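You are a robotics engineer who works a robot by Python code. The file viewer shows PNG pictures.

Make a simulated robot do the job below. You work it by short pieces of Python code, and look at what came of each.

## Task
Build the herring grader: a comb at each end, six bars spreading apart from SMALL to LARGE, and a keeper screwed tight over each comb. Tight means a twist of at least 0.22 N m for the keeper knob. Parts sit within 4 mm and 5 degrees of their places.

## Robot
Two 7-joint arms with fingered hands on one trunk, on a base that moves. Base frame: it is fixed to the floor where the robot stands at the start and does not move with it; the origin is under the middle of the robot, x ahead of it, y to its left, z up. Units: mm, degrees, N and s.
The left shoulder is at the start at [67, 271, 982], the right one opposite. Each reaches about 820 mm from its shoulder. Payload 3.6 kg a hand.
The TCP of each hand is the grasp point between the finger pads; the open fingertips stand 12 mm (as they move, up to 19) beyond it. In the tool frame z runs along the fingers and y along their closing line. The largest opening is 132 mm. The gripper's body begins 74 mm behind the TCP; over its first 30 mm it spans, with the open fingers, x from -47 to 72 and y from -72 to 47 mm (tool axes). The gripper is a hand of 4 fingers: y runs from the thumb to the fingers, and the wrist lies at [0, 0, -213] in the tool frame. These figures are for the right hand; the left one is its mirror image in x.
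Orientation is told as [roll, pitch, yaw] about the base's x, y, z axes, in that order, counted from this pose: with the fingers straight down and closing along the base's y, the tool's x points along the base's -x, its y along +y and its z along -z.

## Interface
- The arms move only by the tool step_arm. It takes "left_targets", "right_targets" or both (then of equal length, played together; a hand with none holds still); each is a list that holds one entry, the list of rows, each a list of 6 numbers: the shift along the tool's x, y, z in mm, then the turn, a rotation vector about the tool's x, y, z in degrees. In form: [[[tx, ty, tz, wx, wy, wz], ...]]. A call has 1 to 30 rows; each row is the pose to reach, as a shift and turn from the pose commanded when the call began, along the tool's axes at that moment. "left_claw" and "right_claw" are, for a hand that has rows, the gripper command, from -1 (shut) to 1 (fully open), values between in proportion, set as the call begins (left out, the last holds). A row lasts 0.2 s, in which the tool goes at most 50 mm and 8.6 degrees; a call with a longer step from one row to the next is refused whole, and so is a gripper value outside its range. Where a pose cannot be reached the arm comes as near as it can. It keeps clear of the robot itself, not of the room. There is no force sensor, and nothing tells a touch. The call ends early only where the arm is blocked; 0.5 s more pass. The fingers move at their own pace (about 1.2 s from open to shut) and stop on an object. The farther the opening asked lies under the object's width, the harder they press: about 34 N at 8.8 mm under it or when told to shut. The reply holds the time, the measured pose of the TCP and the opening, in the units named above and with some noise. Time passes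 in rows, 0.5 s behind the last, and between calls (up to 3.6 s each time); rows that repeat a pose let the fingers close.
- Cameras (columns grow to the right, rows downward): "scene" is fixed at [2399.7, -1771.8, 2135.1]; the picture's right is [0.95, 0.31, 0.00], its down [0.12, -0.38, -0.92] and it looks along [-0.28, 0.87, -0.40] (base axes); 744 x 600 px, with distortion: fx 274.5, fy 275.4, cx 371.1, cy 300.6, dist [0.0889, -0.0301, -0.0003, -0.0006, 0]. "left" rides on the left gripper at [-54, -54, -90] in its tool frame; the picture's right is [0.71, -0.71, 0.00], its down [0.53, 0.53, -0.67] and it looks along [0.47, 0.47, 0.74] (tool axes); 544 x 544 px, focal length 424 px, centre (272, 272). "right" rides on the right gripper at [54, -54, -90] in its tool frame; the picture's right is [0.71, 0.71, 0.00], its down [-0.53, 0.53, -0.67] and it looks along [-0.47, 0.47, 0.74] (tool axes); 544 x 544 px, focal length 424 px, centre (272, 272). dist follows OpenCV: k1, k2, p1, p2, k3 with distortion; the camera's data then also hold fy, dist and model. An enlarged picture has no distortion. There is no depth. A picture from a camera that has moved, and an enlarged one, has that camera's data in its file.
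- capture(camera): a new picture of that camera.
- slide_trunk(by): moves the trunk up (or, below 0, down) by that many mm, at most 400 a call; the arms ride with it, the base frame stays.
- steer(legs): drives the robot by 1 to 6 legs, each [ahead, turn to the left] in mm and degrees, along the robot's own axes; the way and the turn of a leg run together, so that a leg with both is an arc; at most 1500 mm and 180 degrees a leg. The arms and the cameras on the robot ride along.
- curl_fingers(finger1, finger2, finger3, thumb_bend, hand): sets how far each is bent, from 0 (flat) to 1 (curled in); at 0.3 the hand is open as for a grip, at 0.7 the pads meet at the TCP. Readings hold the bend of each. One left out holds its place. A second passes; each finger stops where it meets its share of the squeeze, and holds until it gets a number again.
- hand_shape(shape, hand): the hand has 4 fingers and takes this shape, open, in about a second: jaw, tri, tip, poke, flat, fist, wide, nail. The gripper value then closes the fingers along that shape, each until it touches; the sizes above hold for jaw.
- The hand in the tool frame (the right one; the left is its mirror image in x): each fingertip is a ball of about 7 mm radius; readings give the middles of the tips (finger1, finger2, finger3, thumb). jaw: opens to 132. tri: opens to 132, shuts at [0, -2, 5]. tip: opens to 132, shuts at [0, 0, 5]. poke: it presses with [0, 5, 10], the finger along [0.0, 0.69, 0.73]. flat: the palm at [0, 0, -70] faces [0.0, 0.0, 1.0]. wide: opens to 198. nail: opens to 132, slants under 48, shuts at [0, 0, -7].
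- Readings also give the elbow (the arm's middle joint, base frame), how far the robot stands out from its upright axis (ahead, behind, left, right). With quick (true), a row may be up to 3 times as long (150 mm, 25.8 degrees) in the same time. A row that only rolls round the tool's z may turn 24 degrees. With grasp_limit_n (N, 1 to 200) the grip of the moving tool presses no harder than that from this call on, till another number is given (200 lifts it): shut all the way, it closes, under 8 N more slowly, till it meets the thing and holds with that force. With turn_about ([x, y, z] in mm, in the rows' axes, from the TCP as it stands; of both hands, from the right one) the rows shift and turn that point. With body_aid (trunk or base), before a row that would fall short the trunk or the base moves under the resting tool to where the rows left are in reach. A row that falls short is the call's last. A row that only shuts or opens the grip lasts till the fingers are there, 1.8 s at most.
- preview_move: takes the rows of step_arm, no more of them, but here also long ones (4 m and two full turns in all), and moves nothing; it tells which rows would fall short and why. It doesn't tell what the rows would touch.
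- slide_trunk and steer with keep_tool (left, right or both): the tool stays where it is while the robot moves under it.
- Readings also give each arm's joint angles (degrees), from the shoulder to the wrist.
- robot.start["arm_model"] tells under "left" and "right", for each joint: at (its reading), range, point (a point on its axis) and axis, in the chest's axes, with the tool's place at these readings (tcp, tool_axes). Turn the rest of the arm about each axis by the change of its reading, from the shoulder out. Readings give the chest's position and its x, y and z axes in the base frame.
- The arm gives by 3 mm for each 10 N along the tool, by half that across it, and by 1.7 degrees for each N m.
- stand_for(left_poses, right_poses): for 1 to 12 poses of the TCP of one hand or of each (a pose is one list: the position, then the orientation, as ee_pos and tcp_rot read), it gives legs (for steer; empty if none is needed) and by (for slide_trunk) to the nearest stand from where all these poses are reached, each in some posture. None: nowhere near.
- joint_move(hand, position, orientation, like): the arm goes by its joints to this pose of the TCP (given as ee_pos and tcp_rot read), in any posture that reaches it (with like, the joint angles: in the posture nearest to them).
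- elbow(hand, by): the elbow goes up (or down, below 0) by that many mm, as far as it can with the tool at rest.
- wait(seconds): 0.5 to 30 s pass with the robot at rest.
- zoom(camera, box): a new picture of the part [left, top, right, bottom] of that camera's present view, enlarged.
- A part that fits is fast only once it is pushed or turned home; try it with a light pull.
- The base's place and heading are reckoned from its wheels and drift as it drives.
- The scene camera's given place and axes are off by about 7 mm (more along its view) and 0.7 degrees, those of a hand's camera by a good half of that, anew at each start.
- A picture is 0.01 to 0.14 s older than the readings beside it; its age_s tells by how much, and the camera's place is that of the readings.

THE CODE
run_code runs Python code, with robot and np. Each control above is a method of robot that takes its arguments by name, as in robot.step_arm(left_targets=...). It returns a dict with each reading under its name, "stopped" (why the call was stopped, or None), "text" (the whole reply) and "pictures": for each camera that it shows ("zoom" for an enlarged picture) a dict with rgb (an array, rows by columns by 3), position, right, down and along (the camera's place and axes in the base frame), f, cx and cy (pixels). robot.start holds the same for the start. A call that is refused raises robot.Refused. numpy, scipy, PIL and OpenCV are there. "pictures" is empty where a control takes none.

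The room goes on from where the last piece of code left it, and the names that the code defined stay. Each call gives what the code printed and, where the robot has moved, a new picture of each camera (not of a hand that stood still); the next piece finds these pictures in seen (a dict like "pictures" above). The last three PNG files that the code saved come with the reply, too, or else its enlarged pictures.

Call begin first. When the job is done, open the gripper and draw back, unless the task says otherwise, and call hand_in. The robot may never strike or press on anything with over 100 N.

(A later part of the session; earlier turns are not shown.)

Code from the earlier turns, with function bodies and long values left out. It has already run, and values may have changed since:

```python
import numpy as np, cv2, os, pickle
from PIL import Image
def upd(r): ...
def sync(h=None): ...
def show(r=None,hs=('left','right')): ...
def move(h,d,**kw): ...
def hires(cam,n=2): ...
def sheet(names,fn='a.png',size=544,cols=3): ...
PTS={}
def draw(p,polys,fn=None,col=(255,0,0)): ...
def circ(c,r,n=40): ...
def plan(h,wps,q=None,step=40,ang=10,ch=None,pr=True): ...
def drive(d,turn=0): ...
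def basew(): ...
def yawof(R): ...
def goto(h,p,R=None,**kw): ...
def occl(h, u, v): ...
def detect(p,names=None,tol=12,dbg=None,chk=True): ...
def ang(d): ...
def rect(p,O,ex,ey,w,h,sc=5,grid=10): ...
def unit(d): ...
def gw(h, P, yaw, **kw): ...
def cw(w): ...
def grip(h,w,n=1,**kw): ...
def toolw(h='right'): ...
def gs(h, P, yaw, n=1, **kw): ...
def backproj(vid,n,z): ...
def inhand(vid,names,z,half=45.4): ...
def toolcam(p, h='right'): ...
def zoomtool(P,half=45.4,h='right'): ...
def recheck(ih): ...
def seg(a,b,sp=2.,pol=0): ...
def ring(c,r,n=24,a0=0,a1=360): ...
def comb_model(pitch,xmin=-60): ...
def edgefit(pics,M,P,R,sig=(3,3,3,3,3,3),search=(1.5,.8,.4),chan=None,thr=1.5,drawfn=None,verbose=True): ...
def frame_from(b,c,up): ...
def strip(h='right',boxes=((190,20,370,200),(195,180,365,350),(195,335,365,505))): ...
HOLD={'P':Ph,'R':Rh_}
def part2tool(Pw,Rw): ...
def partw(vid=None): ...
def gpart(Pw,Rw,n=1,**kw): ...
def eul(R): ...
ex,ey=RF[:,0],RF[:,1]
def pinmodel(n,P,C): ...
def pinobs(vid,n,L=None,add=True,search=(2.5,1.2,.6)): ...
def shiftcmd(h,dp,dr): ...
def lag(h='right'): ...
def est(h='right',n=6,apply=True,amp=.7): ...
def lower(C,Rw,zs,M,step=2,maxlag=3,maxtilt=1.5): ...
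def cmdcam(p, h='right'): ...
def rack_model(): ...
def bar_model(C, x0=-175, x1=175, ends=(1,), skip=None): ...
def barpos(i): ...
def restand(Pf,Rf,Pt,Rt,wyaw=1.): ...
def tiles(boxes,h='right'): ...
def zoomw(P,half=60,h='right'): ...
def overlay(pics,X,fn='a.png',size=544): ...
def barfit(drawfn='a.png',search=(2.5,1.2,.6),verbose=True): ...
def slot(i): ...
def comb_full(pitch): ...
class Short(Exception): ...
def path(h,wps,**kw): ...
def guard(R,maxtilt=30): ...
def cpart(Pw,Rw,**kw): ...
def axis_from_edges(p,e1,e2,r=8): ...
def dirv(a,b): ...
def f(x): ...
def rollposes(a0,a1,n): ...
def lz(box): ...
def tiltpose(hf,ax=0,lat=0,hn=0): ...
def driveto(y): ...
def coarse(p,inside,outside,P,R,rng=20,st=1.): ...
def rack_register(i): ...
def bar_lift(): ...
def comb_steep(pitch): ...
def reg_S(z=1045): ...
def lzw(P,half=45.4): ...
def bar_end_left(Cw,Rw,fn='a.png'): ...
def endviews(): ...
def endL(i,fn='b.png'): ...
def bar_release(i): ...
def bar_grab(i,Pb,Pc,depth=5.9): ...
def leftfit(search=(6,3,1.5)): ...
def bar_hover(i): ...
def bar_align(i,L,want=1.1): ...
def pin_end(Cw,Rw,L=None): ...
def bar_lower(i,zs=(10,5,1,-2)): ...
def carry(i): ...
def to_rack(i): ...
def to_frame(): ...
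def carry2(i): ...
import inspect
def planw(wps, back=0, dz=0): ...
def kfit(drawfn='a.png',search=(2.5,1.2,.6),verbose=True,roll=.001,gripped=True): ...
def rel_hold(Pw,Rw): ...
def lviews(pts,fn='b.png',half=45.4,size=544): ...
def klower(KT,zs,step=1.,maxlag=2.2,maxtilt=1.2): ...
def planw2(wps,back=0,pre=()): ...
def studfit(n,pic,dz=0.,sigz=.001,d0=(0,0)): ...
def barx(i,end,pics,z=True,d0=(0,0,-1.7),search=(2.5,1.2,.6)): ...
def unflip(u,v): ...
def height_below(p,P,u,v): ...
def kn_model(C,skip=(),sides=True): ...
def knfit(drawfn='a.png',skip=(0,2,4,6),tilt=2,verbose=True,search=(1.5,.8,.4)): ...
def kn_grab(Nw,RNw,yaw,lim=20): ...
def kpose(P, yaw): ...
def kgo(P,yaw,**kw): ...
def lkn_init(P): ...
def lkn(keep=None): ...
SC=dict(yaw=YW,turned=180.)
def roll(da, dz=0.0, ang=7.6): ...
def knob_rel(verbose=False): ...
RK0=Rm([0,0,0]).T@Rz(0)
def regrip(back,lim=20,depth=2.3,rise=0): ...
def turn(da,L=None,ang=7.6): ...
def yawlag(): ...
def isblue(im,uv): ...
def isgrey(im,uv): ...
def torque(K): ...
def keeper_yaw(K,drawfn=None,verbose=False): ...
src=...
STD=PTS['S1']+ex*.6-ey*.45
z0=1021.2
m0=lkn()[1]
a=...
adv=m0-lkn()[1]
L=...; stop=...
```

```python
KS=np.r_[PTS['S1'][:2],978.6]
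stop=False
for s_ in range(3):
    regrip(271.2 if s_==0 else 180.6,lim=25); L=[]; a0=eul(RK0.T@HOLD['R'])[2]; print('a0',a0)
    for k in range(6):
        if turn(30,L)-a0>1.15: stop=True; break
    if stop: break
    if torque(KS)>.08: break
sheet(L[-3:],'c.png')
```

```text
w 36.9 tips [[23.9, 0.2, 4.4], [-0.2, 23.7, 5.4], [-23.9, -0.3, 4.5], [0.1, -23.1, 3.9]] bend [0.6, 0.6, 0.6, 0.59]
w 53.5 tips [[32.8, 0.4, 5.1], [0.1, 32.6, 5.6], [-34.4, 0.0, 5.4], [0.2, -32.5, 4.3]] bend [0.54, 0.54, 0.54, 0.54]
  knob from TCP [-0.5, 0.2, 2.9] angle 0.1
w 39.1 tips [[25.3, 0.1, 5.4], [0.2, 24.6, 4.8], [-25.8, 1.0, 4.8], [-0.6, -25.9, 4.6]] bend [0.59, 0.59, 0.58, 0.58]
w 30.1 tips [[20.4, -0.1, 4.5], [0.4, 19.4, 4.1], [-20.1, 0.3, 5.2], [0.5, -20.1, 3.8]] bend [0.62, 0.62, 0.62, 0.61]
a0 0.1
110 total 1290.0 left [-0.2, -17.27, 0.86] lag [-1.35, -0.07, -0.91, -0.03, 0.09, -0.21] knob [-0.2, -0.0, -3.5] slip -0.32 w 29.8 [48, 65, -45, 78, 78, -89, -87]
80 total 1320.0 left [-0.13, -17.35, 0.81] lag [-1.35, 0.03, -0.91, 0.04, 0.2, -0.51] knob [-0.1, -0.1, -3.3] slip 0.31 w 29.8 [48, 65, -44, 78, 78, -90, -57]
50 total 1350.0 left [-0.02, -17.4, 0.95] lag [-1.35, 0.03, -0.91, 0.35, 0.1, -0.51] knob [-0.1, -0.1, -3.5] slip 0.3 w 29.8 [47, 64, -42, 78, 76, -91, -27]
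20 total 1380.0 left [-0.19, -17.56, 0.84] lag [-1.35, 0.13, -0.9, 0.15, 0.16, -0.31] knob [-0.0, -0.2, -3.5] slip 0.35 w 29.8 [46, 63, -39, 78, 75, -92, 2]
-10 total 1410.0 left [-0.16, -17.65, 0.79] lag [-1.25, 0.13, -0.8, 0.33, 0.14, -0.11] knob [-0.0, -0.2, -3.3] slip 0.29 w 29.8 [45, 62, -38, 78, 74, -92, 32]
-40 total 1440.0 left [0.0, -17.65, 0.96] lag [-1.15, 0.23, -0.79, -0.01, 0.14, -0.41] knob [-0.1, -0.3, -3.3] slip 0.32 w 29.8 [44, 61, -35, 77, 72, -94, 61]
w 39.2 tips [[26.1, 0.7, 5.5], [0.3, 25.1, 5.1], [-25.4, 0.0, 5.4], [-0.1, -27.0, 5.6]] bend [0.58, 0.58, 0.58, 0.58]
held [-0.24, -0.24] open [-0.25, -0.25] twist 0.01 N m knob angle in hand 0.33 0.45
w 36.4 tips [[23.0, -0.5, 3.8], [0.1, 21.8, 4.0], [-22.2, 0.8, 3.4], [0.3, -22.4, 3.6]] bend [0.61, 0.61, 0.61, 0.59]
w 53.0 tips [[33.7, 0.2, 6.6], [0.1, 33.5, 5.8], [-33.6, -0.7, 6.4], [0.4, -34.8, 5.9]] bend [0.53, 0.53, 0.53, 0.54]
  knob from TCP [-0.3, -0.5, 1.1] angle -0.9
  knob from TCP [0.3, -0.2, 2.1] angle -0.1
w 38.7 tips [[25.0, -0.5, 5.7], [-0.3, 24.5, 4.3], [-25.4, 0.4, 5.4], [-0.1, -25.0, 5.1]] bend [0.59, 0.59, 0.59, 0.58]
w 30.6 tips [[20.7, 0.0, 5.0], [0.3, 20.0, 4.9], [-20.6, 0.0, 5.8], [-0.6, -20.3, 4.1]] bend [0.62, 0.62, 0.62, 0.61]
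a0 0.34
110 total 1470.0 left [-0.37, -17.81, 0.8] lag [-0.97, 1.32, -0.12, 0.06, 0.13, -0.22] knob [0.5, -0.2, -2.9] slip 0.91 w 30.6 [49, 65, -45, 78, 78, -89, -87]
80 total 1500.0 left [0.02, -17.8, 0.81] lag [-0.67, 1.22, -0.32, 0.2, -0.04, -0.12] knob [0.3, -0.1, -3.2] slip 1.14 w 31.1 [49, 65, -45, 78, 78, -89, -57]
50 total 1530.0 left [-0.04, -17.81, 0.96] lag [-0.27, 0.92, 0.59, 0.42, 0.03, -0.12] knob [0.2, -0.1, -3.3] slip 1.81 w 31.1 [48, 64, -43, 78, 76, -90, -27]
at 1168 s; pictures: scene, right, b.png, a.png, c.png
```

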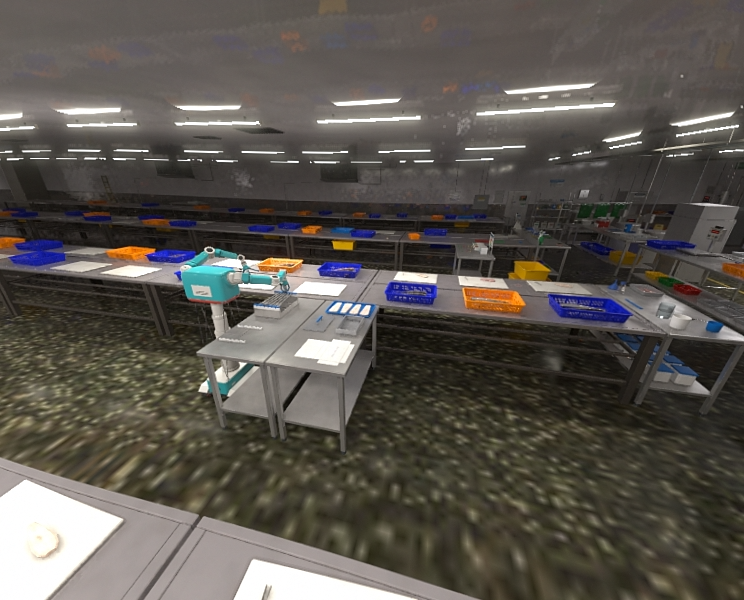

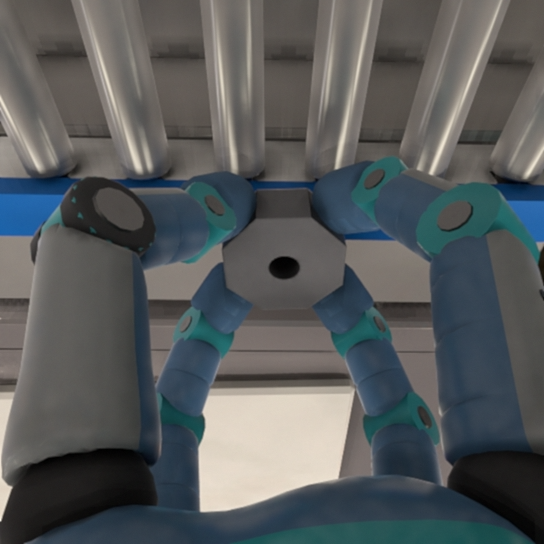

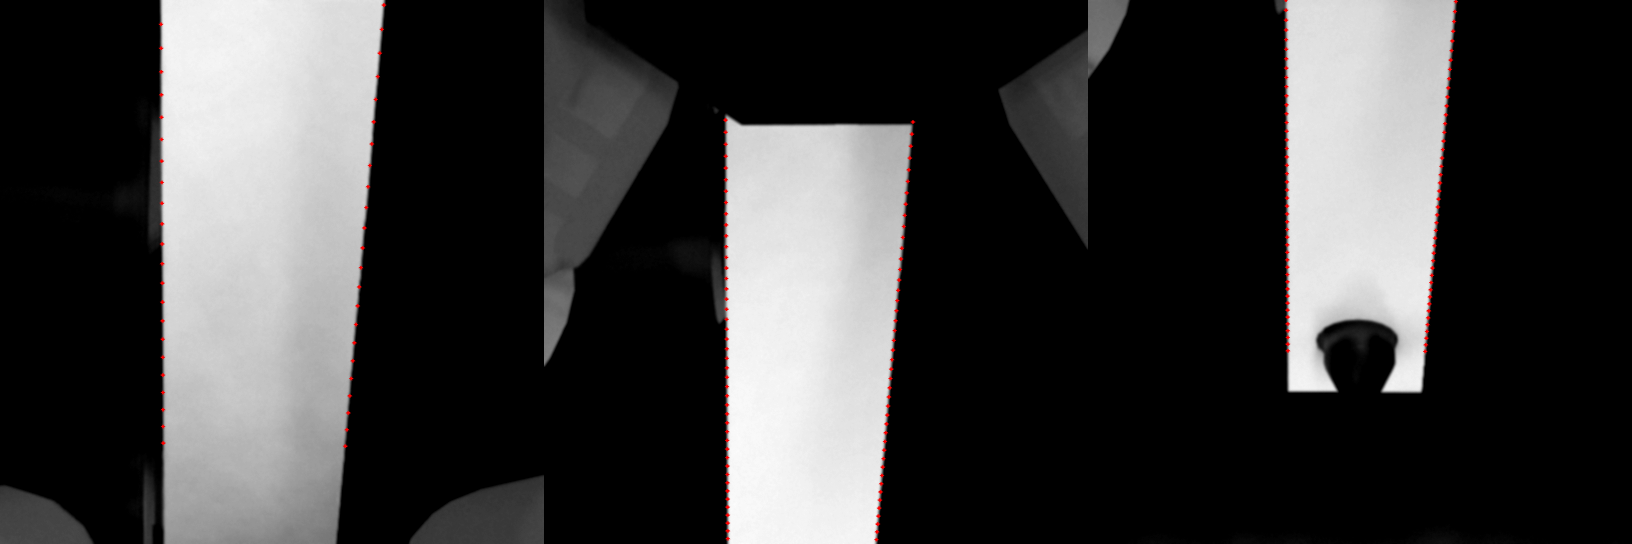

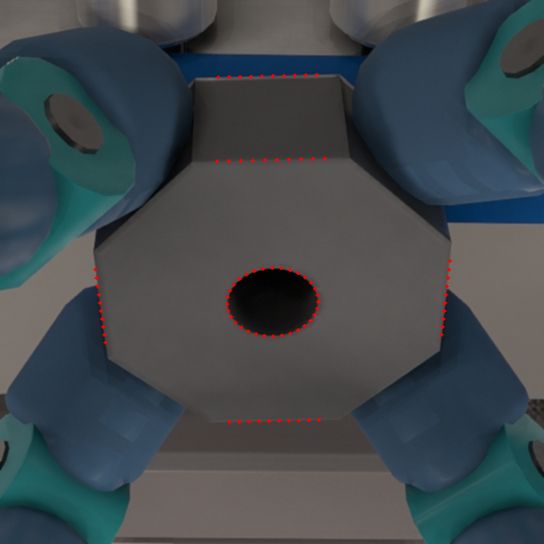

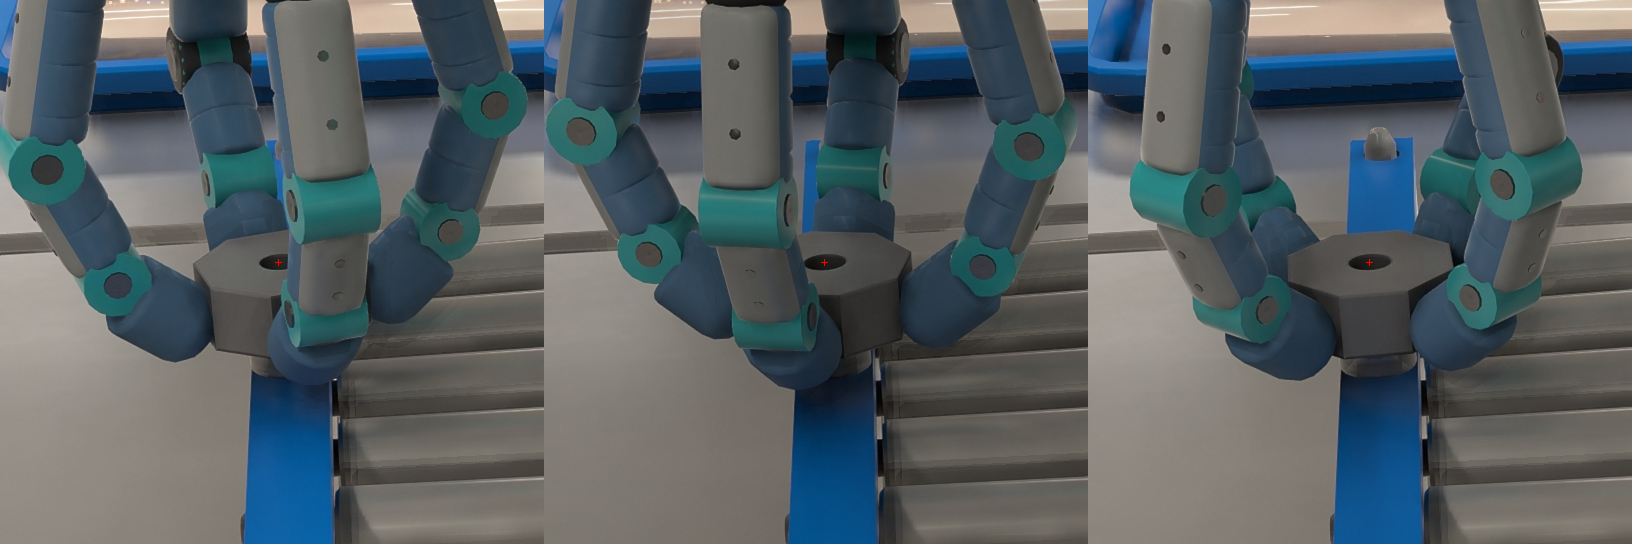

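```python
regrip(-42.5,lim=30); print(SC['yaw']); n_=4; d_=(SC['yaw']+41)/n_
for k in range(n_):
    a=turn(d_,ang=4)
    if a>4.5: break
print(SC['yaw'])
if SC['yaw']<-25: torque(KS)
```

```text
w 34.8 tips [[23.4, 0.2, 5.2], [-0.2, 23.2, 5.2], [-24.1, -0.3, 5.2], [0.3, -22.8, 5.1]] bend [0.6, 0.61, 0.6, 0.59]
w 55.8 tips [[32.0, 0.3, 4.5], [0.0, 34.4, 5.1], [-34.1, 0.4, 4.2], [-0.2, -33.5, 4.5]] bend [0.54, 0.54, 0.54, 0.53]
  knob from TCP [0.4, 0.1, 3.3] angle 0.1
w 38.0 tips [[25.5, -0.1, 4.3], [0.2, 26.2, 5.9], [-25.9, 0.1, 5.6], [0.1, -26.1, 4.9]] bend [0.58, 0.58, 0.58, 0.58]
w 29.5 tips [[19.1, 0.2, 5.5], [0.1, 19.6, 4.9], [-20.4, -0.2, 3.6], [-0.2, -19.8, 3.8]] bend [0.63, 0.62, 0.62, 0.61]
7.569999999999993
-5 total 1542.1425 left [-0.04, -17.79, 0.69] lag [-1.87, 1.82, -0.77, 0.1, -0.01, 0.32] knob [-0.5, 0.0, -4.2] slip 1.37 w 29.4 [46, 62, -38, 78, 74, -93, 26]
-17 total 1554.2849999999999 left [0.1, -17.8, 0.95] lag [-1.87, 1.92, -0.73, 0.0, -0.0, 0.37] knob [-0.6, 0.0, -4.2] slip 1.62 w 29.4 [45, 62, -37, 78, 73, -94, 38]
-29 total 1566.4274999999998 left [-0.02, -17.8, 0.96] lag [-1.87, 2.02, -0.69, 0.22, -0.01, 0.41] knob [-0.5, 0.0, -4.2] slip 1.96 w 29.4 [45, 62, -36, 78, 72, -94, 50]
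-41 total 1578.5699999999997 left [-0.03, -17.81, 0.96] lag [-1.77, 2.02, -0.65, 0.21, 0.08, 0.55] knob [-0.5, -0.0, -4.0] slip 2.25 w 29.4 [44, 61, -36, 77, 72, -94, 62]
-41.0
w 40.4 tips [[26.3, -0.1, 5.4], [-0.2, 27.4, 5.9], [-26.0, 0.6, 5.0], [-0.1, -27.4, 5.2]] bend [0.58, 0.58, 0.58, 0.58]
held [0.87, 0.87] open [-0.05, -0.05] twist 0.54 N m knob angle in hand 2.25 3.81
at 1180 s; pictures: scene, right, b.png, a.png
```

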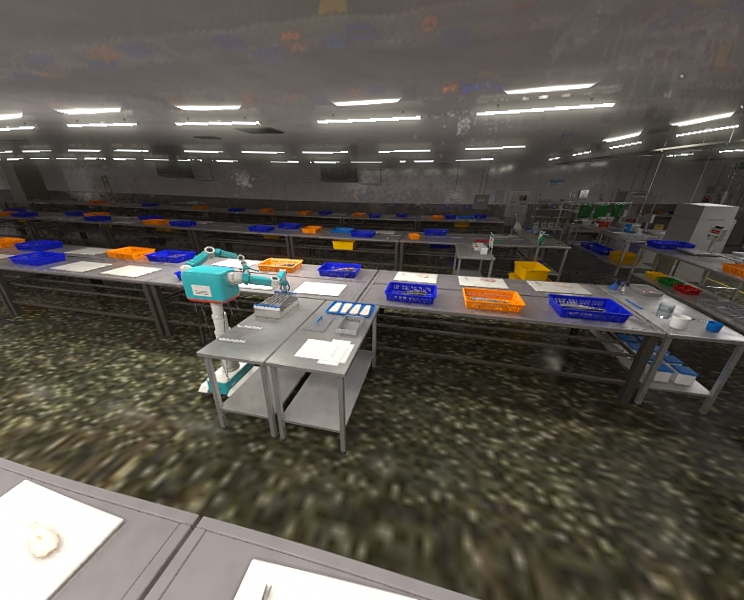

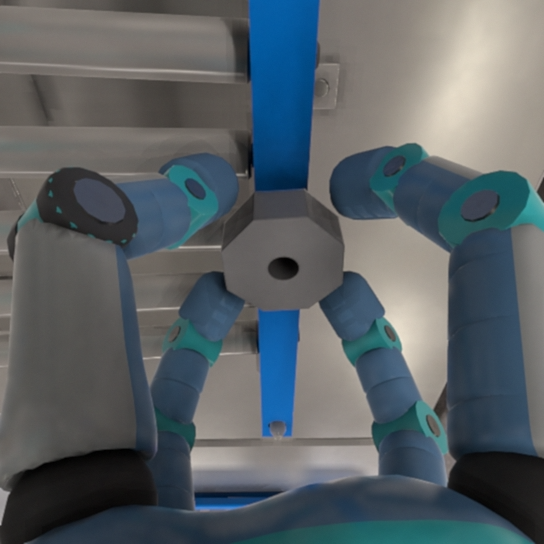

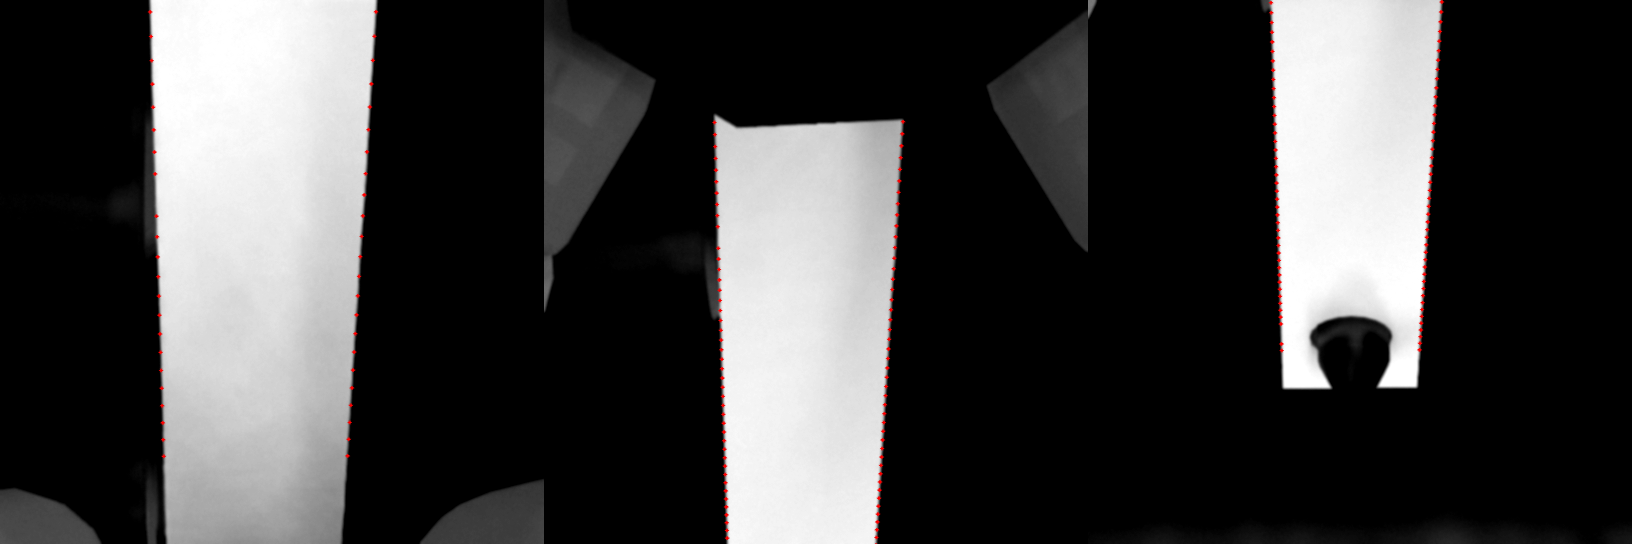

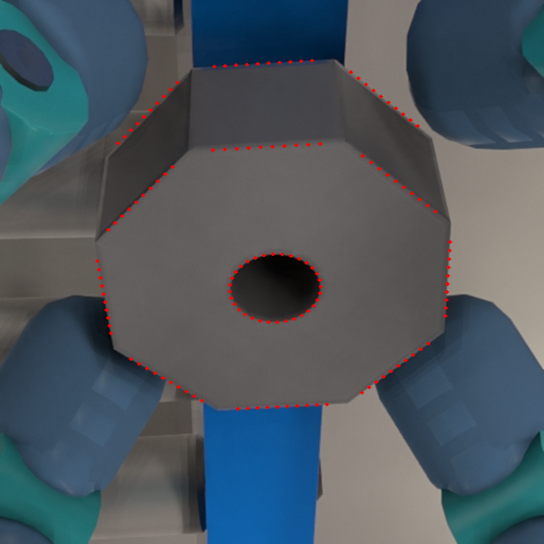

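```python
grip('right',70,1); move('right',[0,0,80],step=12)
zl=lviews([PTS['S0']+[0,0,-6],PTS['S1']+[0,0,0],PTS['L1']+[0,0,0]],fn='c.png')
gw('right',[600,640,1130],-10); upd(robot.hand_shape(shape='wide',hand='right')); sync('right')
gw('right',[590,560,1180],-41); upd(robot.wait(seconds=.5))
p=hires('right',2); Image.fromarray(p['rgb'][::-1,::-1]).save('a.png')
p=hires('left',2); Image.fromarray(p['rgb'][::-1,::-1]).save('b.png'); show()
```

```text
w 69.5 tips [[40.4, -0.3, 4.8], [-0.3, 40.7, 6.0], [-40.4, 0.2, 5.4], [0.0, -42.0, 5.5]] bend [0.49, 0.49, 0.49, 0.49]
left [ 229.2  658.7 1148.3] [  16.7   15.8 -138.6] w 195.3 q [ 114   23 -104   73  -39   54   89] el [ -75  497 1428]
right [ 607.2  536.  1178. ] [  0.2   0.  -41.4] w 196.8 q [ 30 104 -17 121 108 -92  80] el [ 768  294 1370]
 t 1187.1 base [186.7, 187.3, 94.2] chest [191.2, 188.2, 1281.7] trunk [-558.0, 118.0] stopped None
at 1187 s; pictures: scene, right, c.png, a.png, b.png
```

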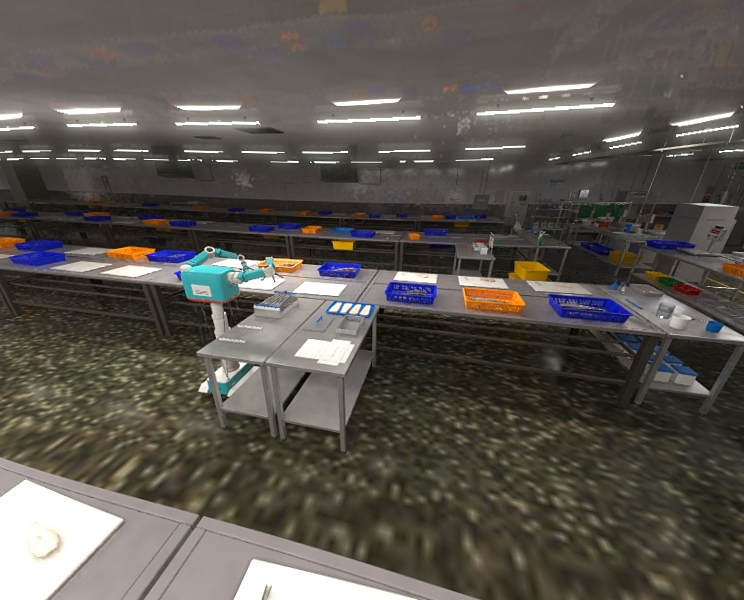

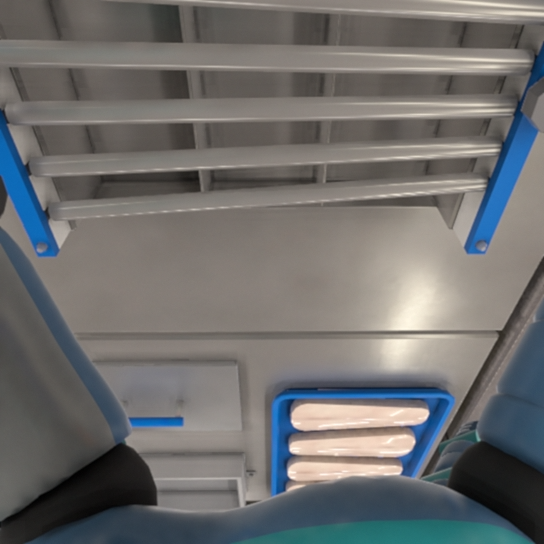

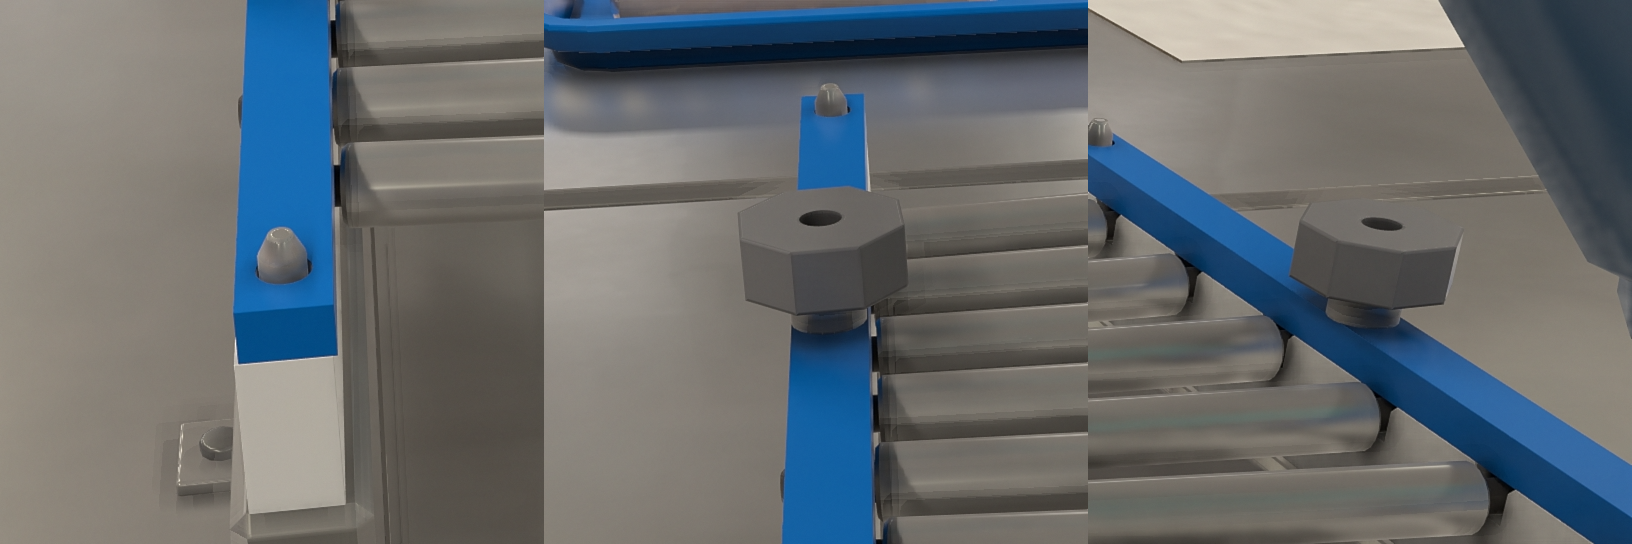

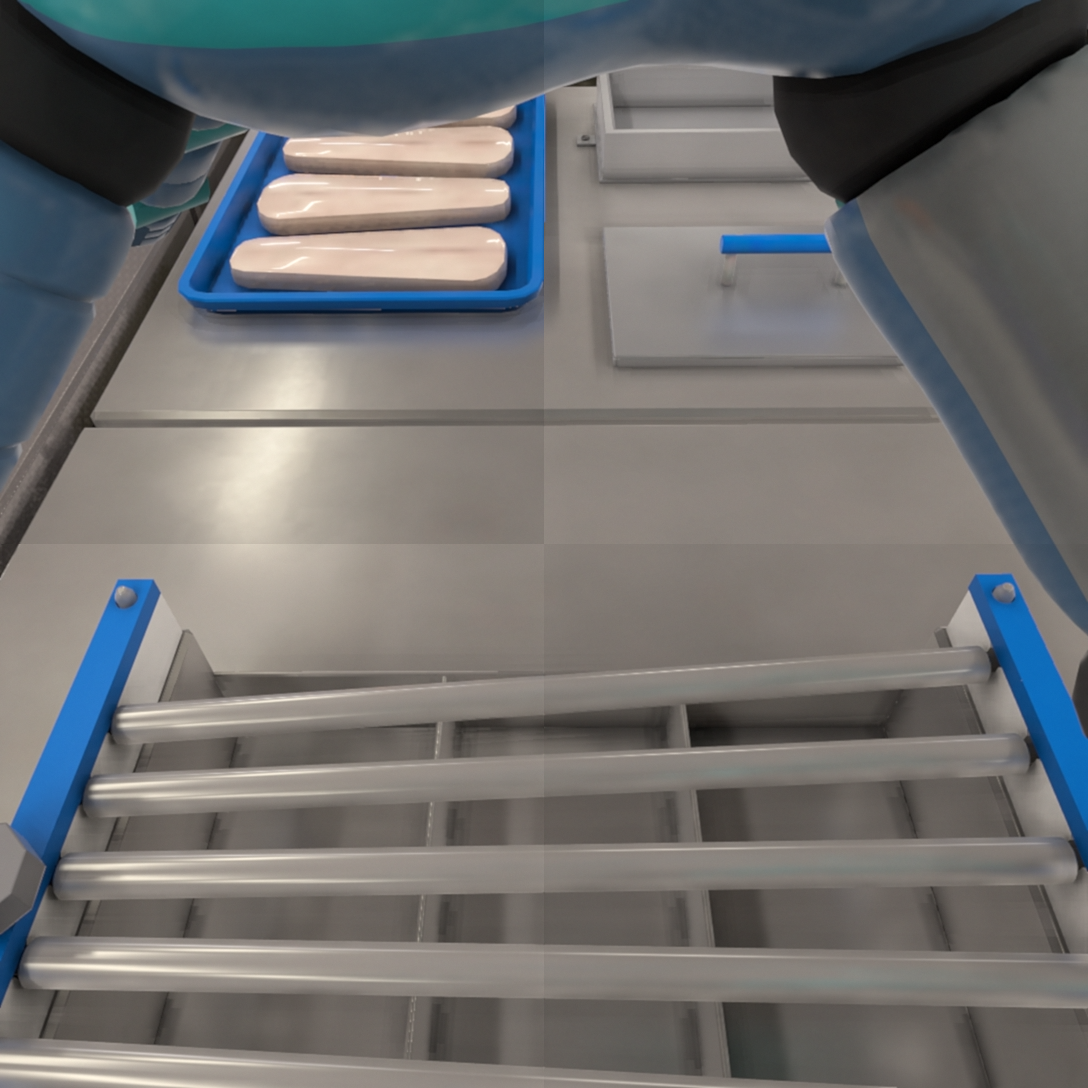

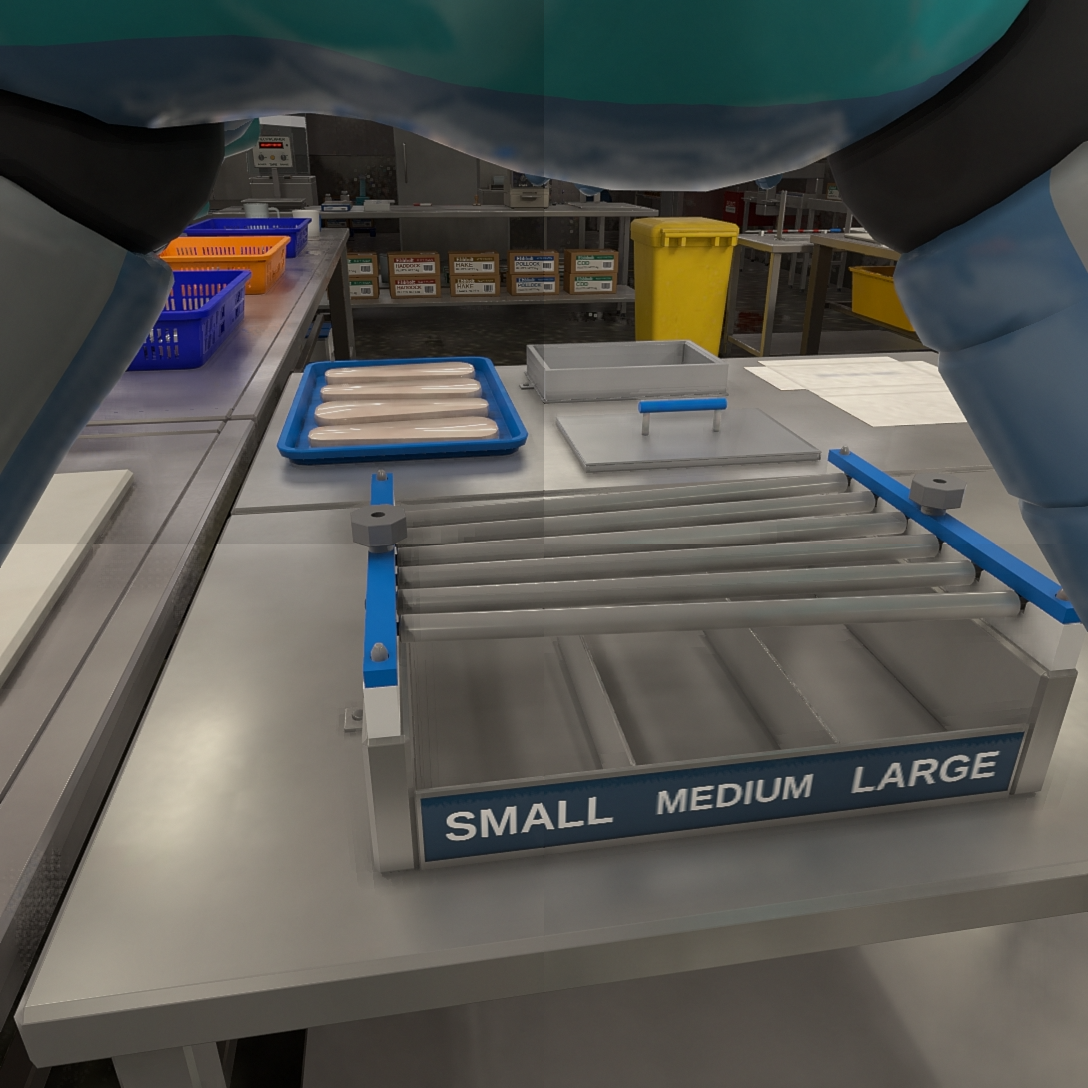

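```python
gw('right',[560,570,1170],0); driveto(-230); upd(robot.wait(seconds=3)); sync()
a=robot.start['pictures']['scene']['rgb']; b=robot.capture(camera='scene')['pictures']['scene']['rgb']
cr=lambda im:cv2.resize(im[235:465,110:560],None,fx=3,fy=3,interpolation=cv2.INTER_CUBIC)
Image.fromarray(np.vstack([cr(a),cr(b)])).save('a.png')
z=robot.zoom(camera='scene',box=[215,265,339,365])['pictures']['zoom']; Image.fromarray(z['rgb']).resize((z['rgb'].shape[1]*3//2,z['rgb'].shape[0]*3//2),Image.LANCZOS).save('b.png'); show()
```

```text
stand 38 [221.1, -260.3, 94.3] None
(array([ 212.8, -239. ]), np.float64(94.85), np.float64(260.3))
left [ 254.2  214.9 1149.6] [  16.7   15.9 -138.1] w 195.3 q [ 114   23 -104   73  -39   54   89] el [ -49   51 1425]
right [ 602.6  103.2 1169.1] [ 0.   0.1 -0.2] w 196.3 q [  36   92  -18  123  103 -101   48] el [ 792 -109 1324]
 t 1194.5 base [221.1, -260.3, 94.3] chest [220.0, -257.7, 1281.5] trunk [-559.0, 116.0] stopped None
at 1194 s; pictures: scene, right, left, a.png, b.png
```

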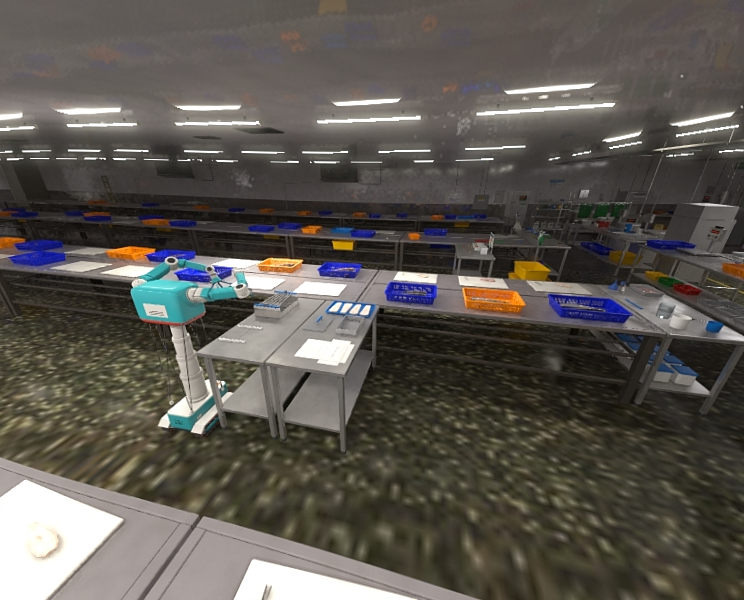

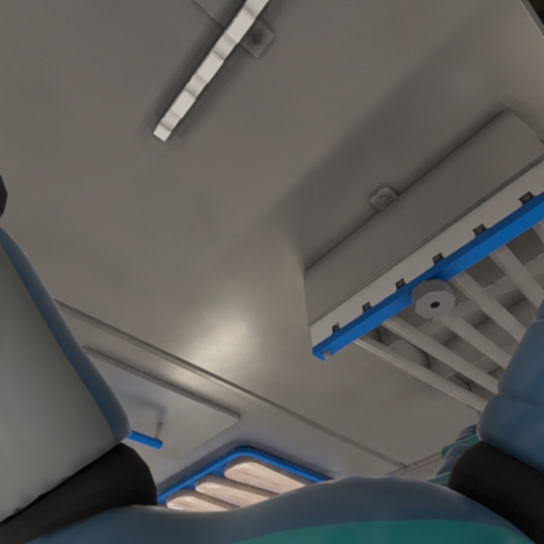

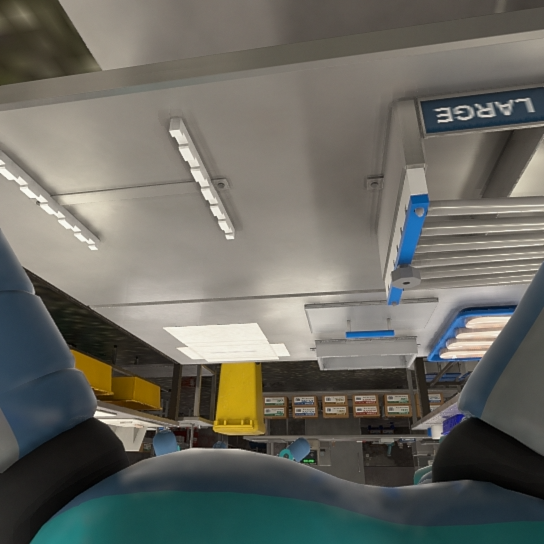

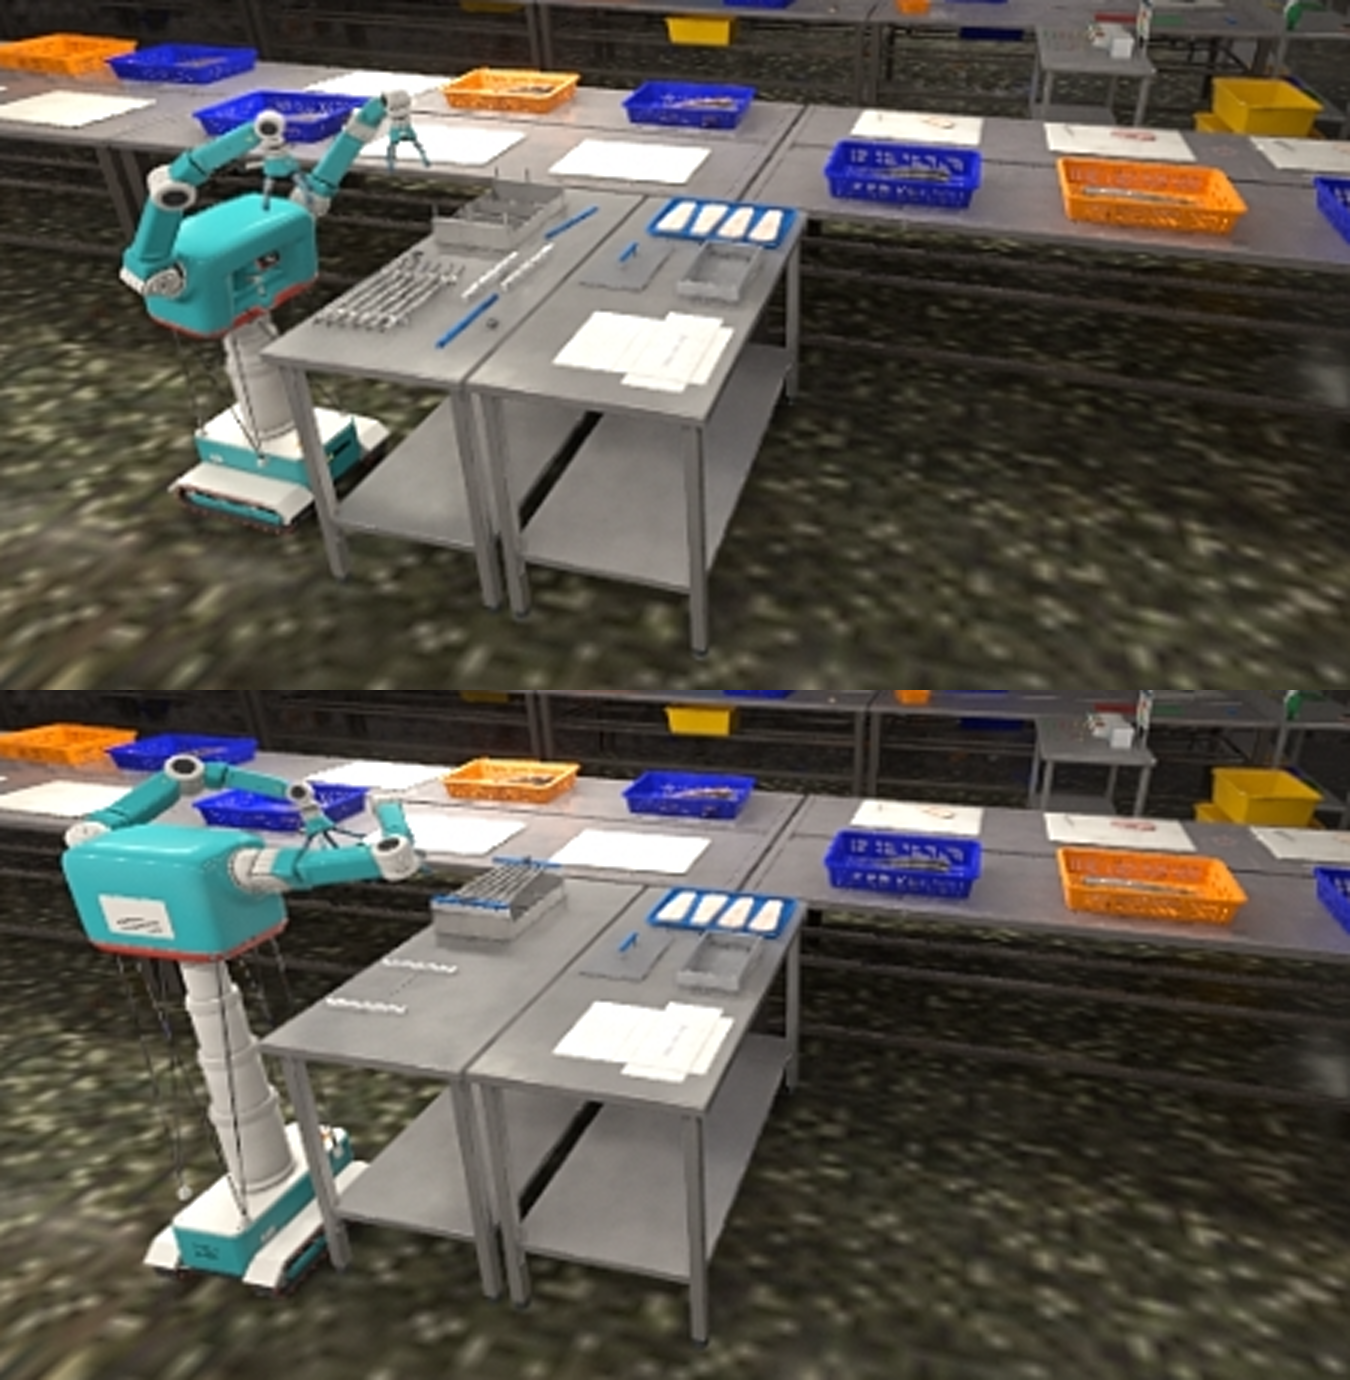

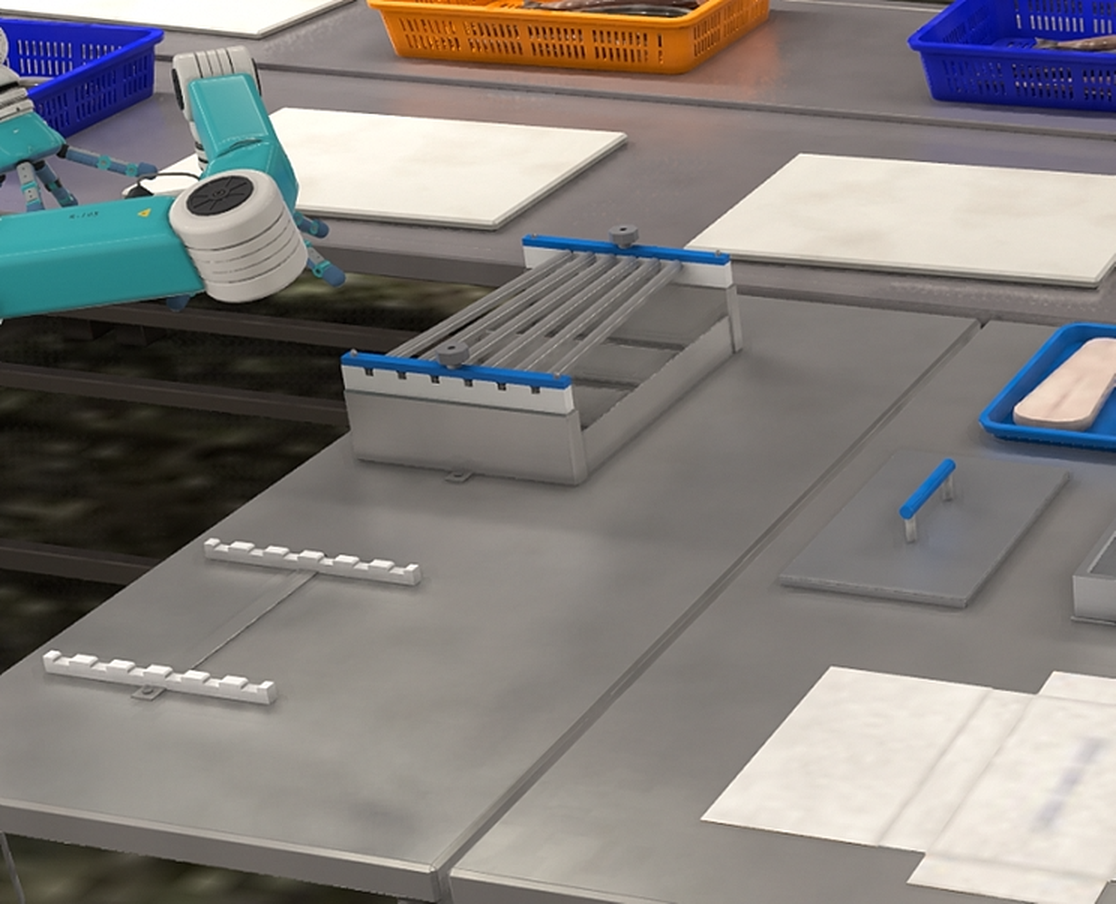

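Request:
hand_in()

```text
Handed in.
```

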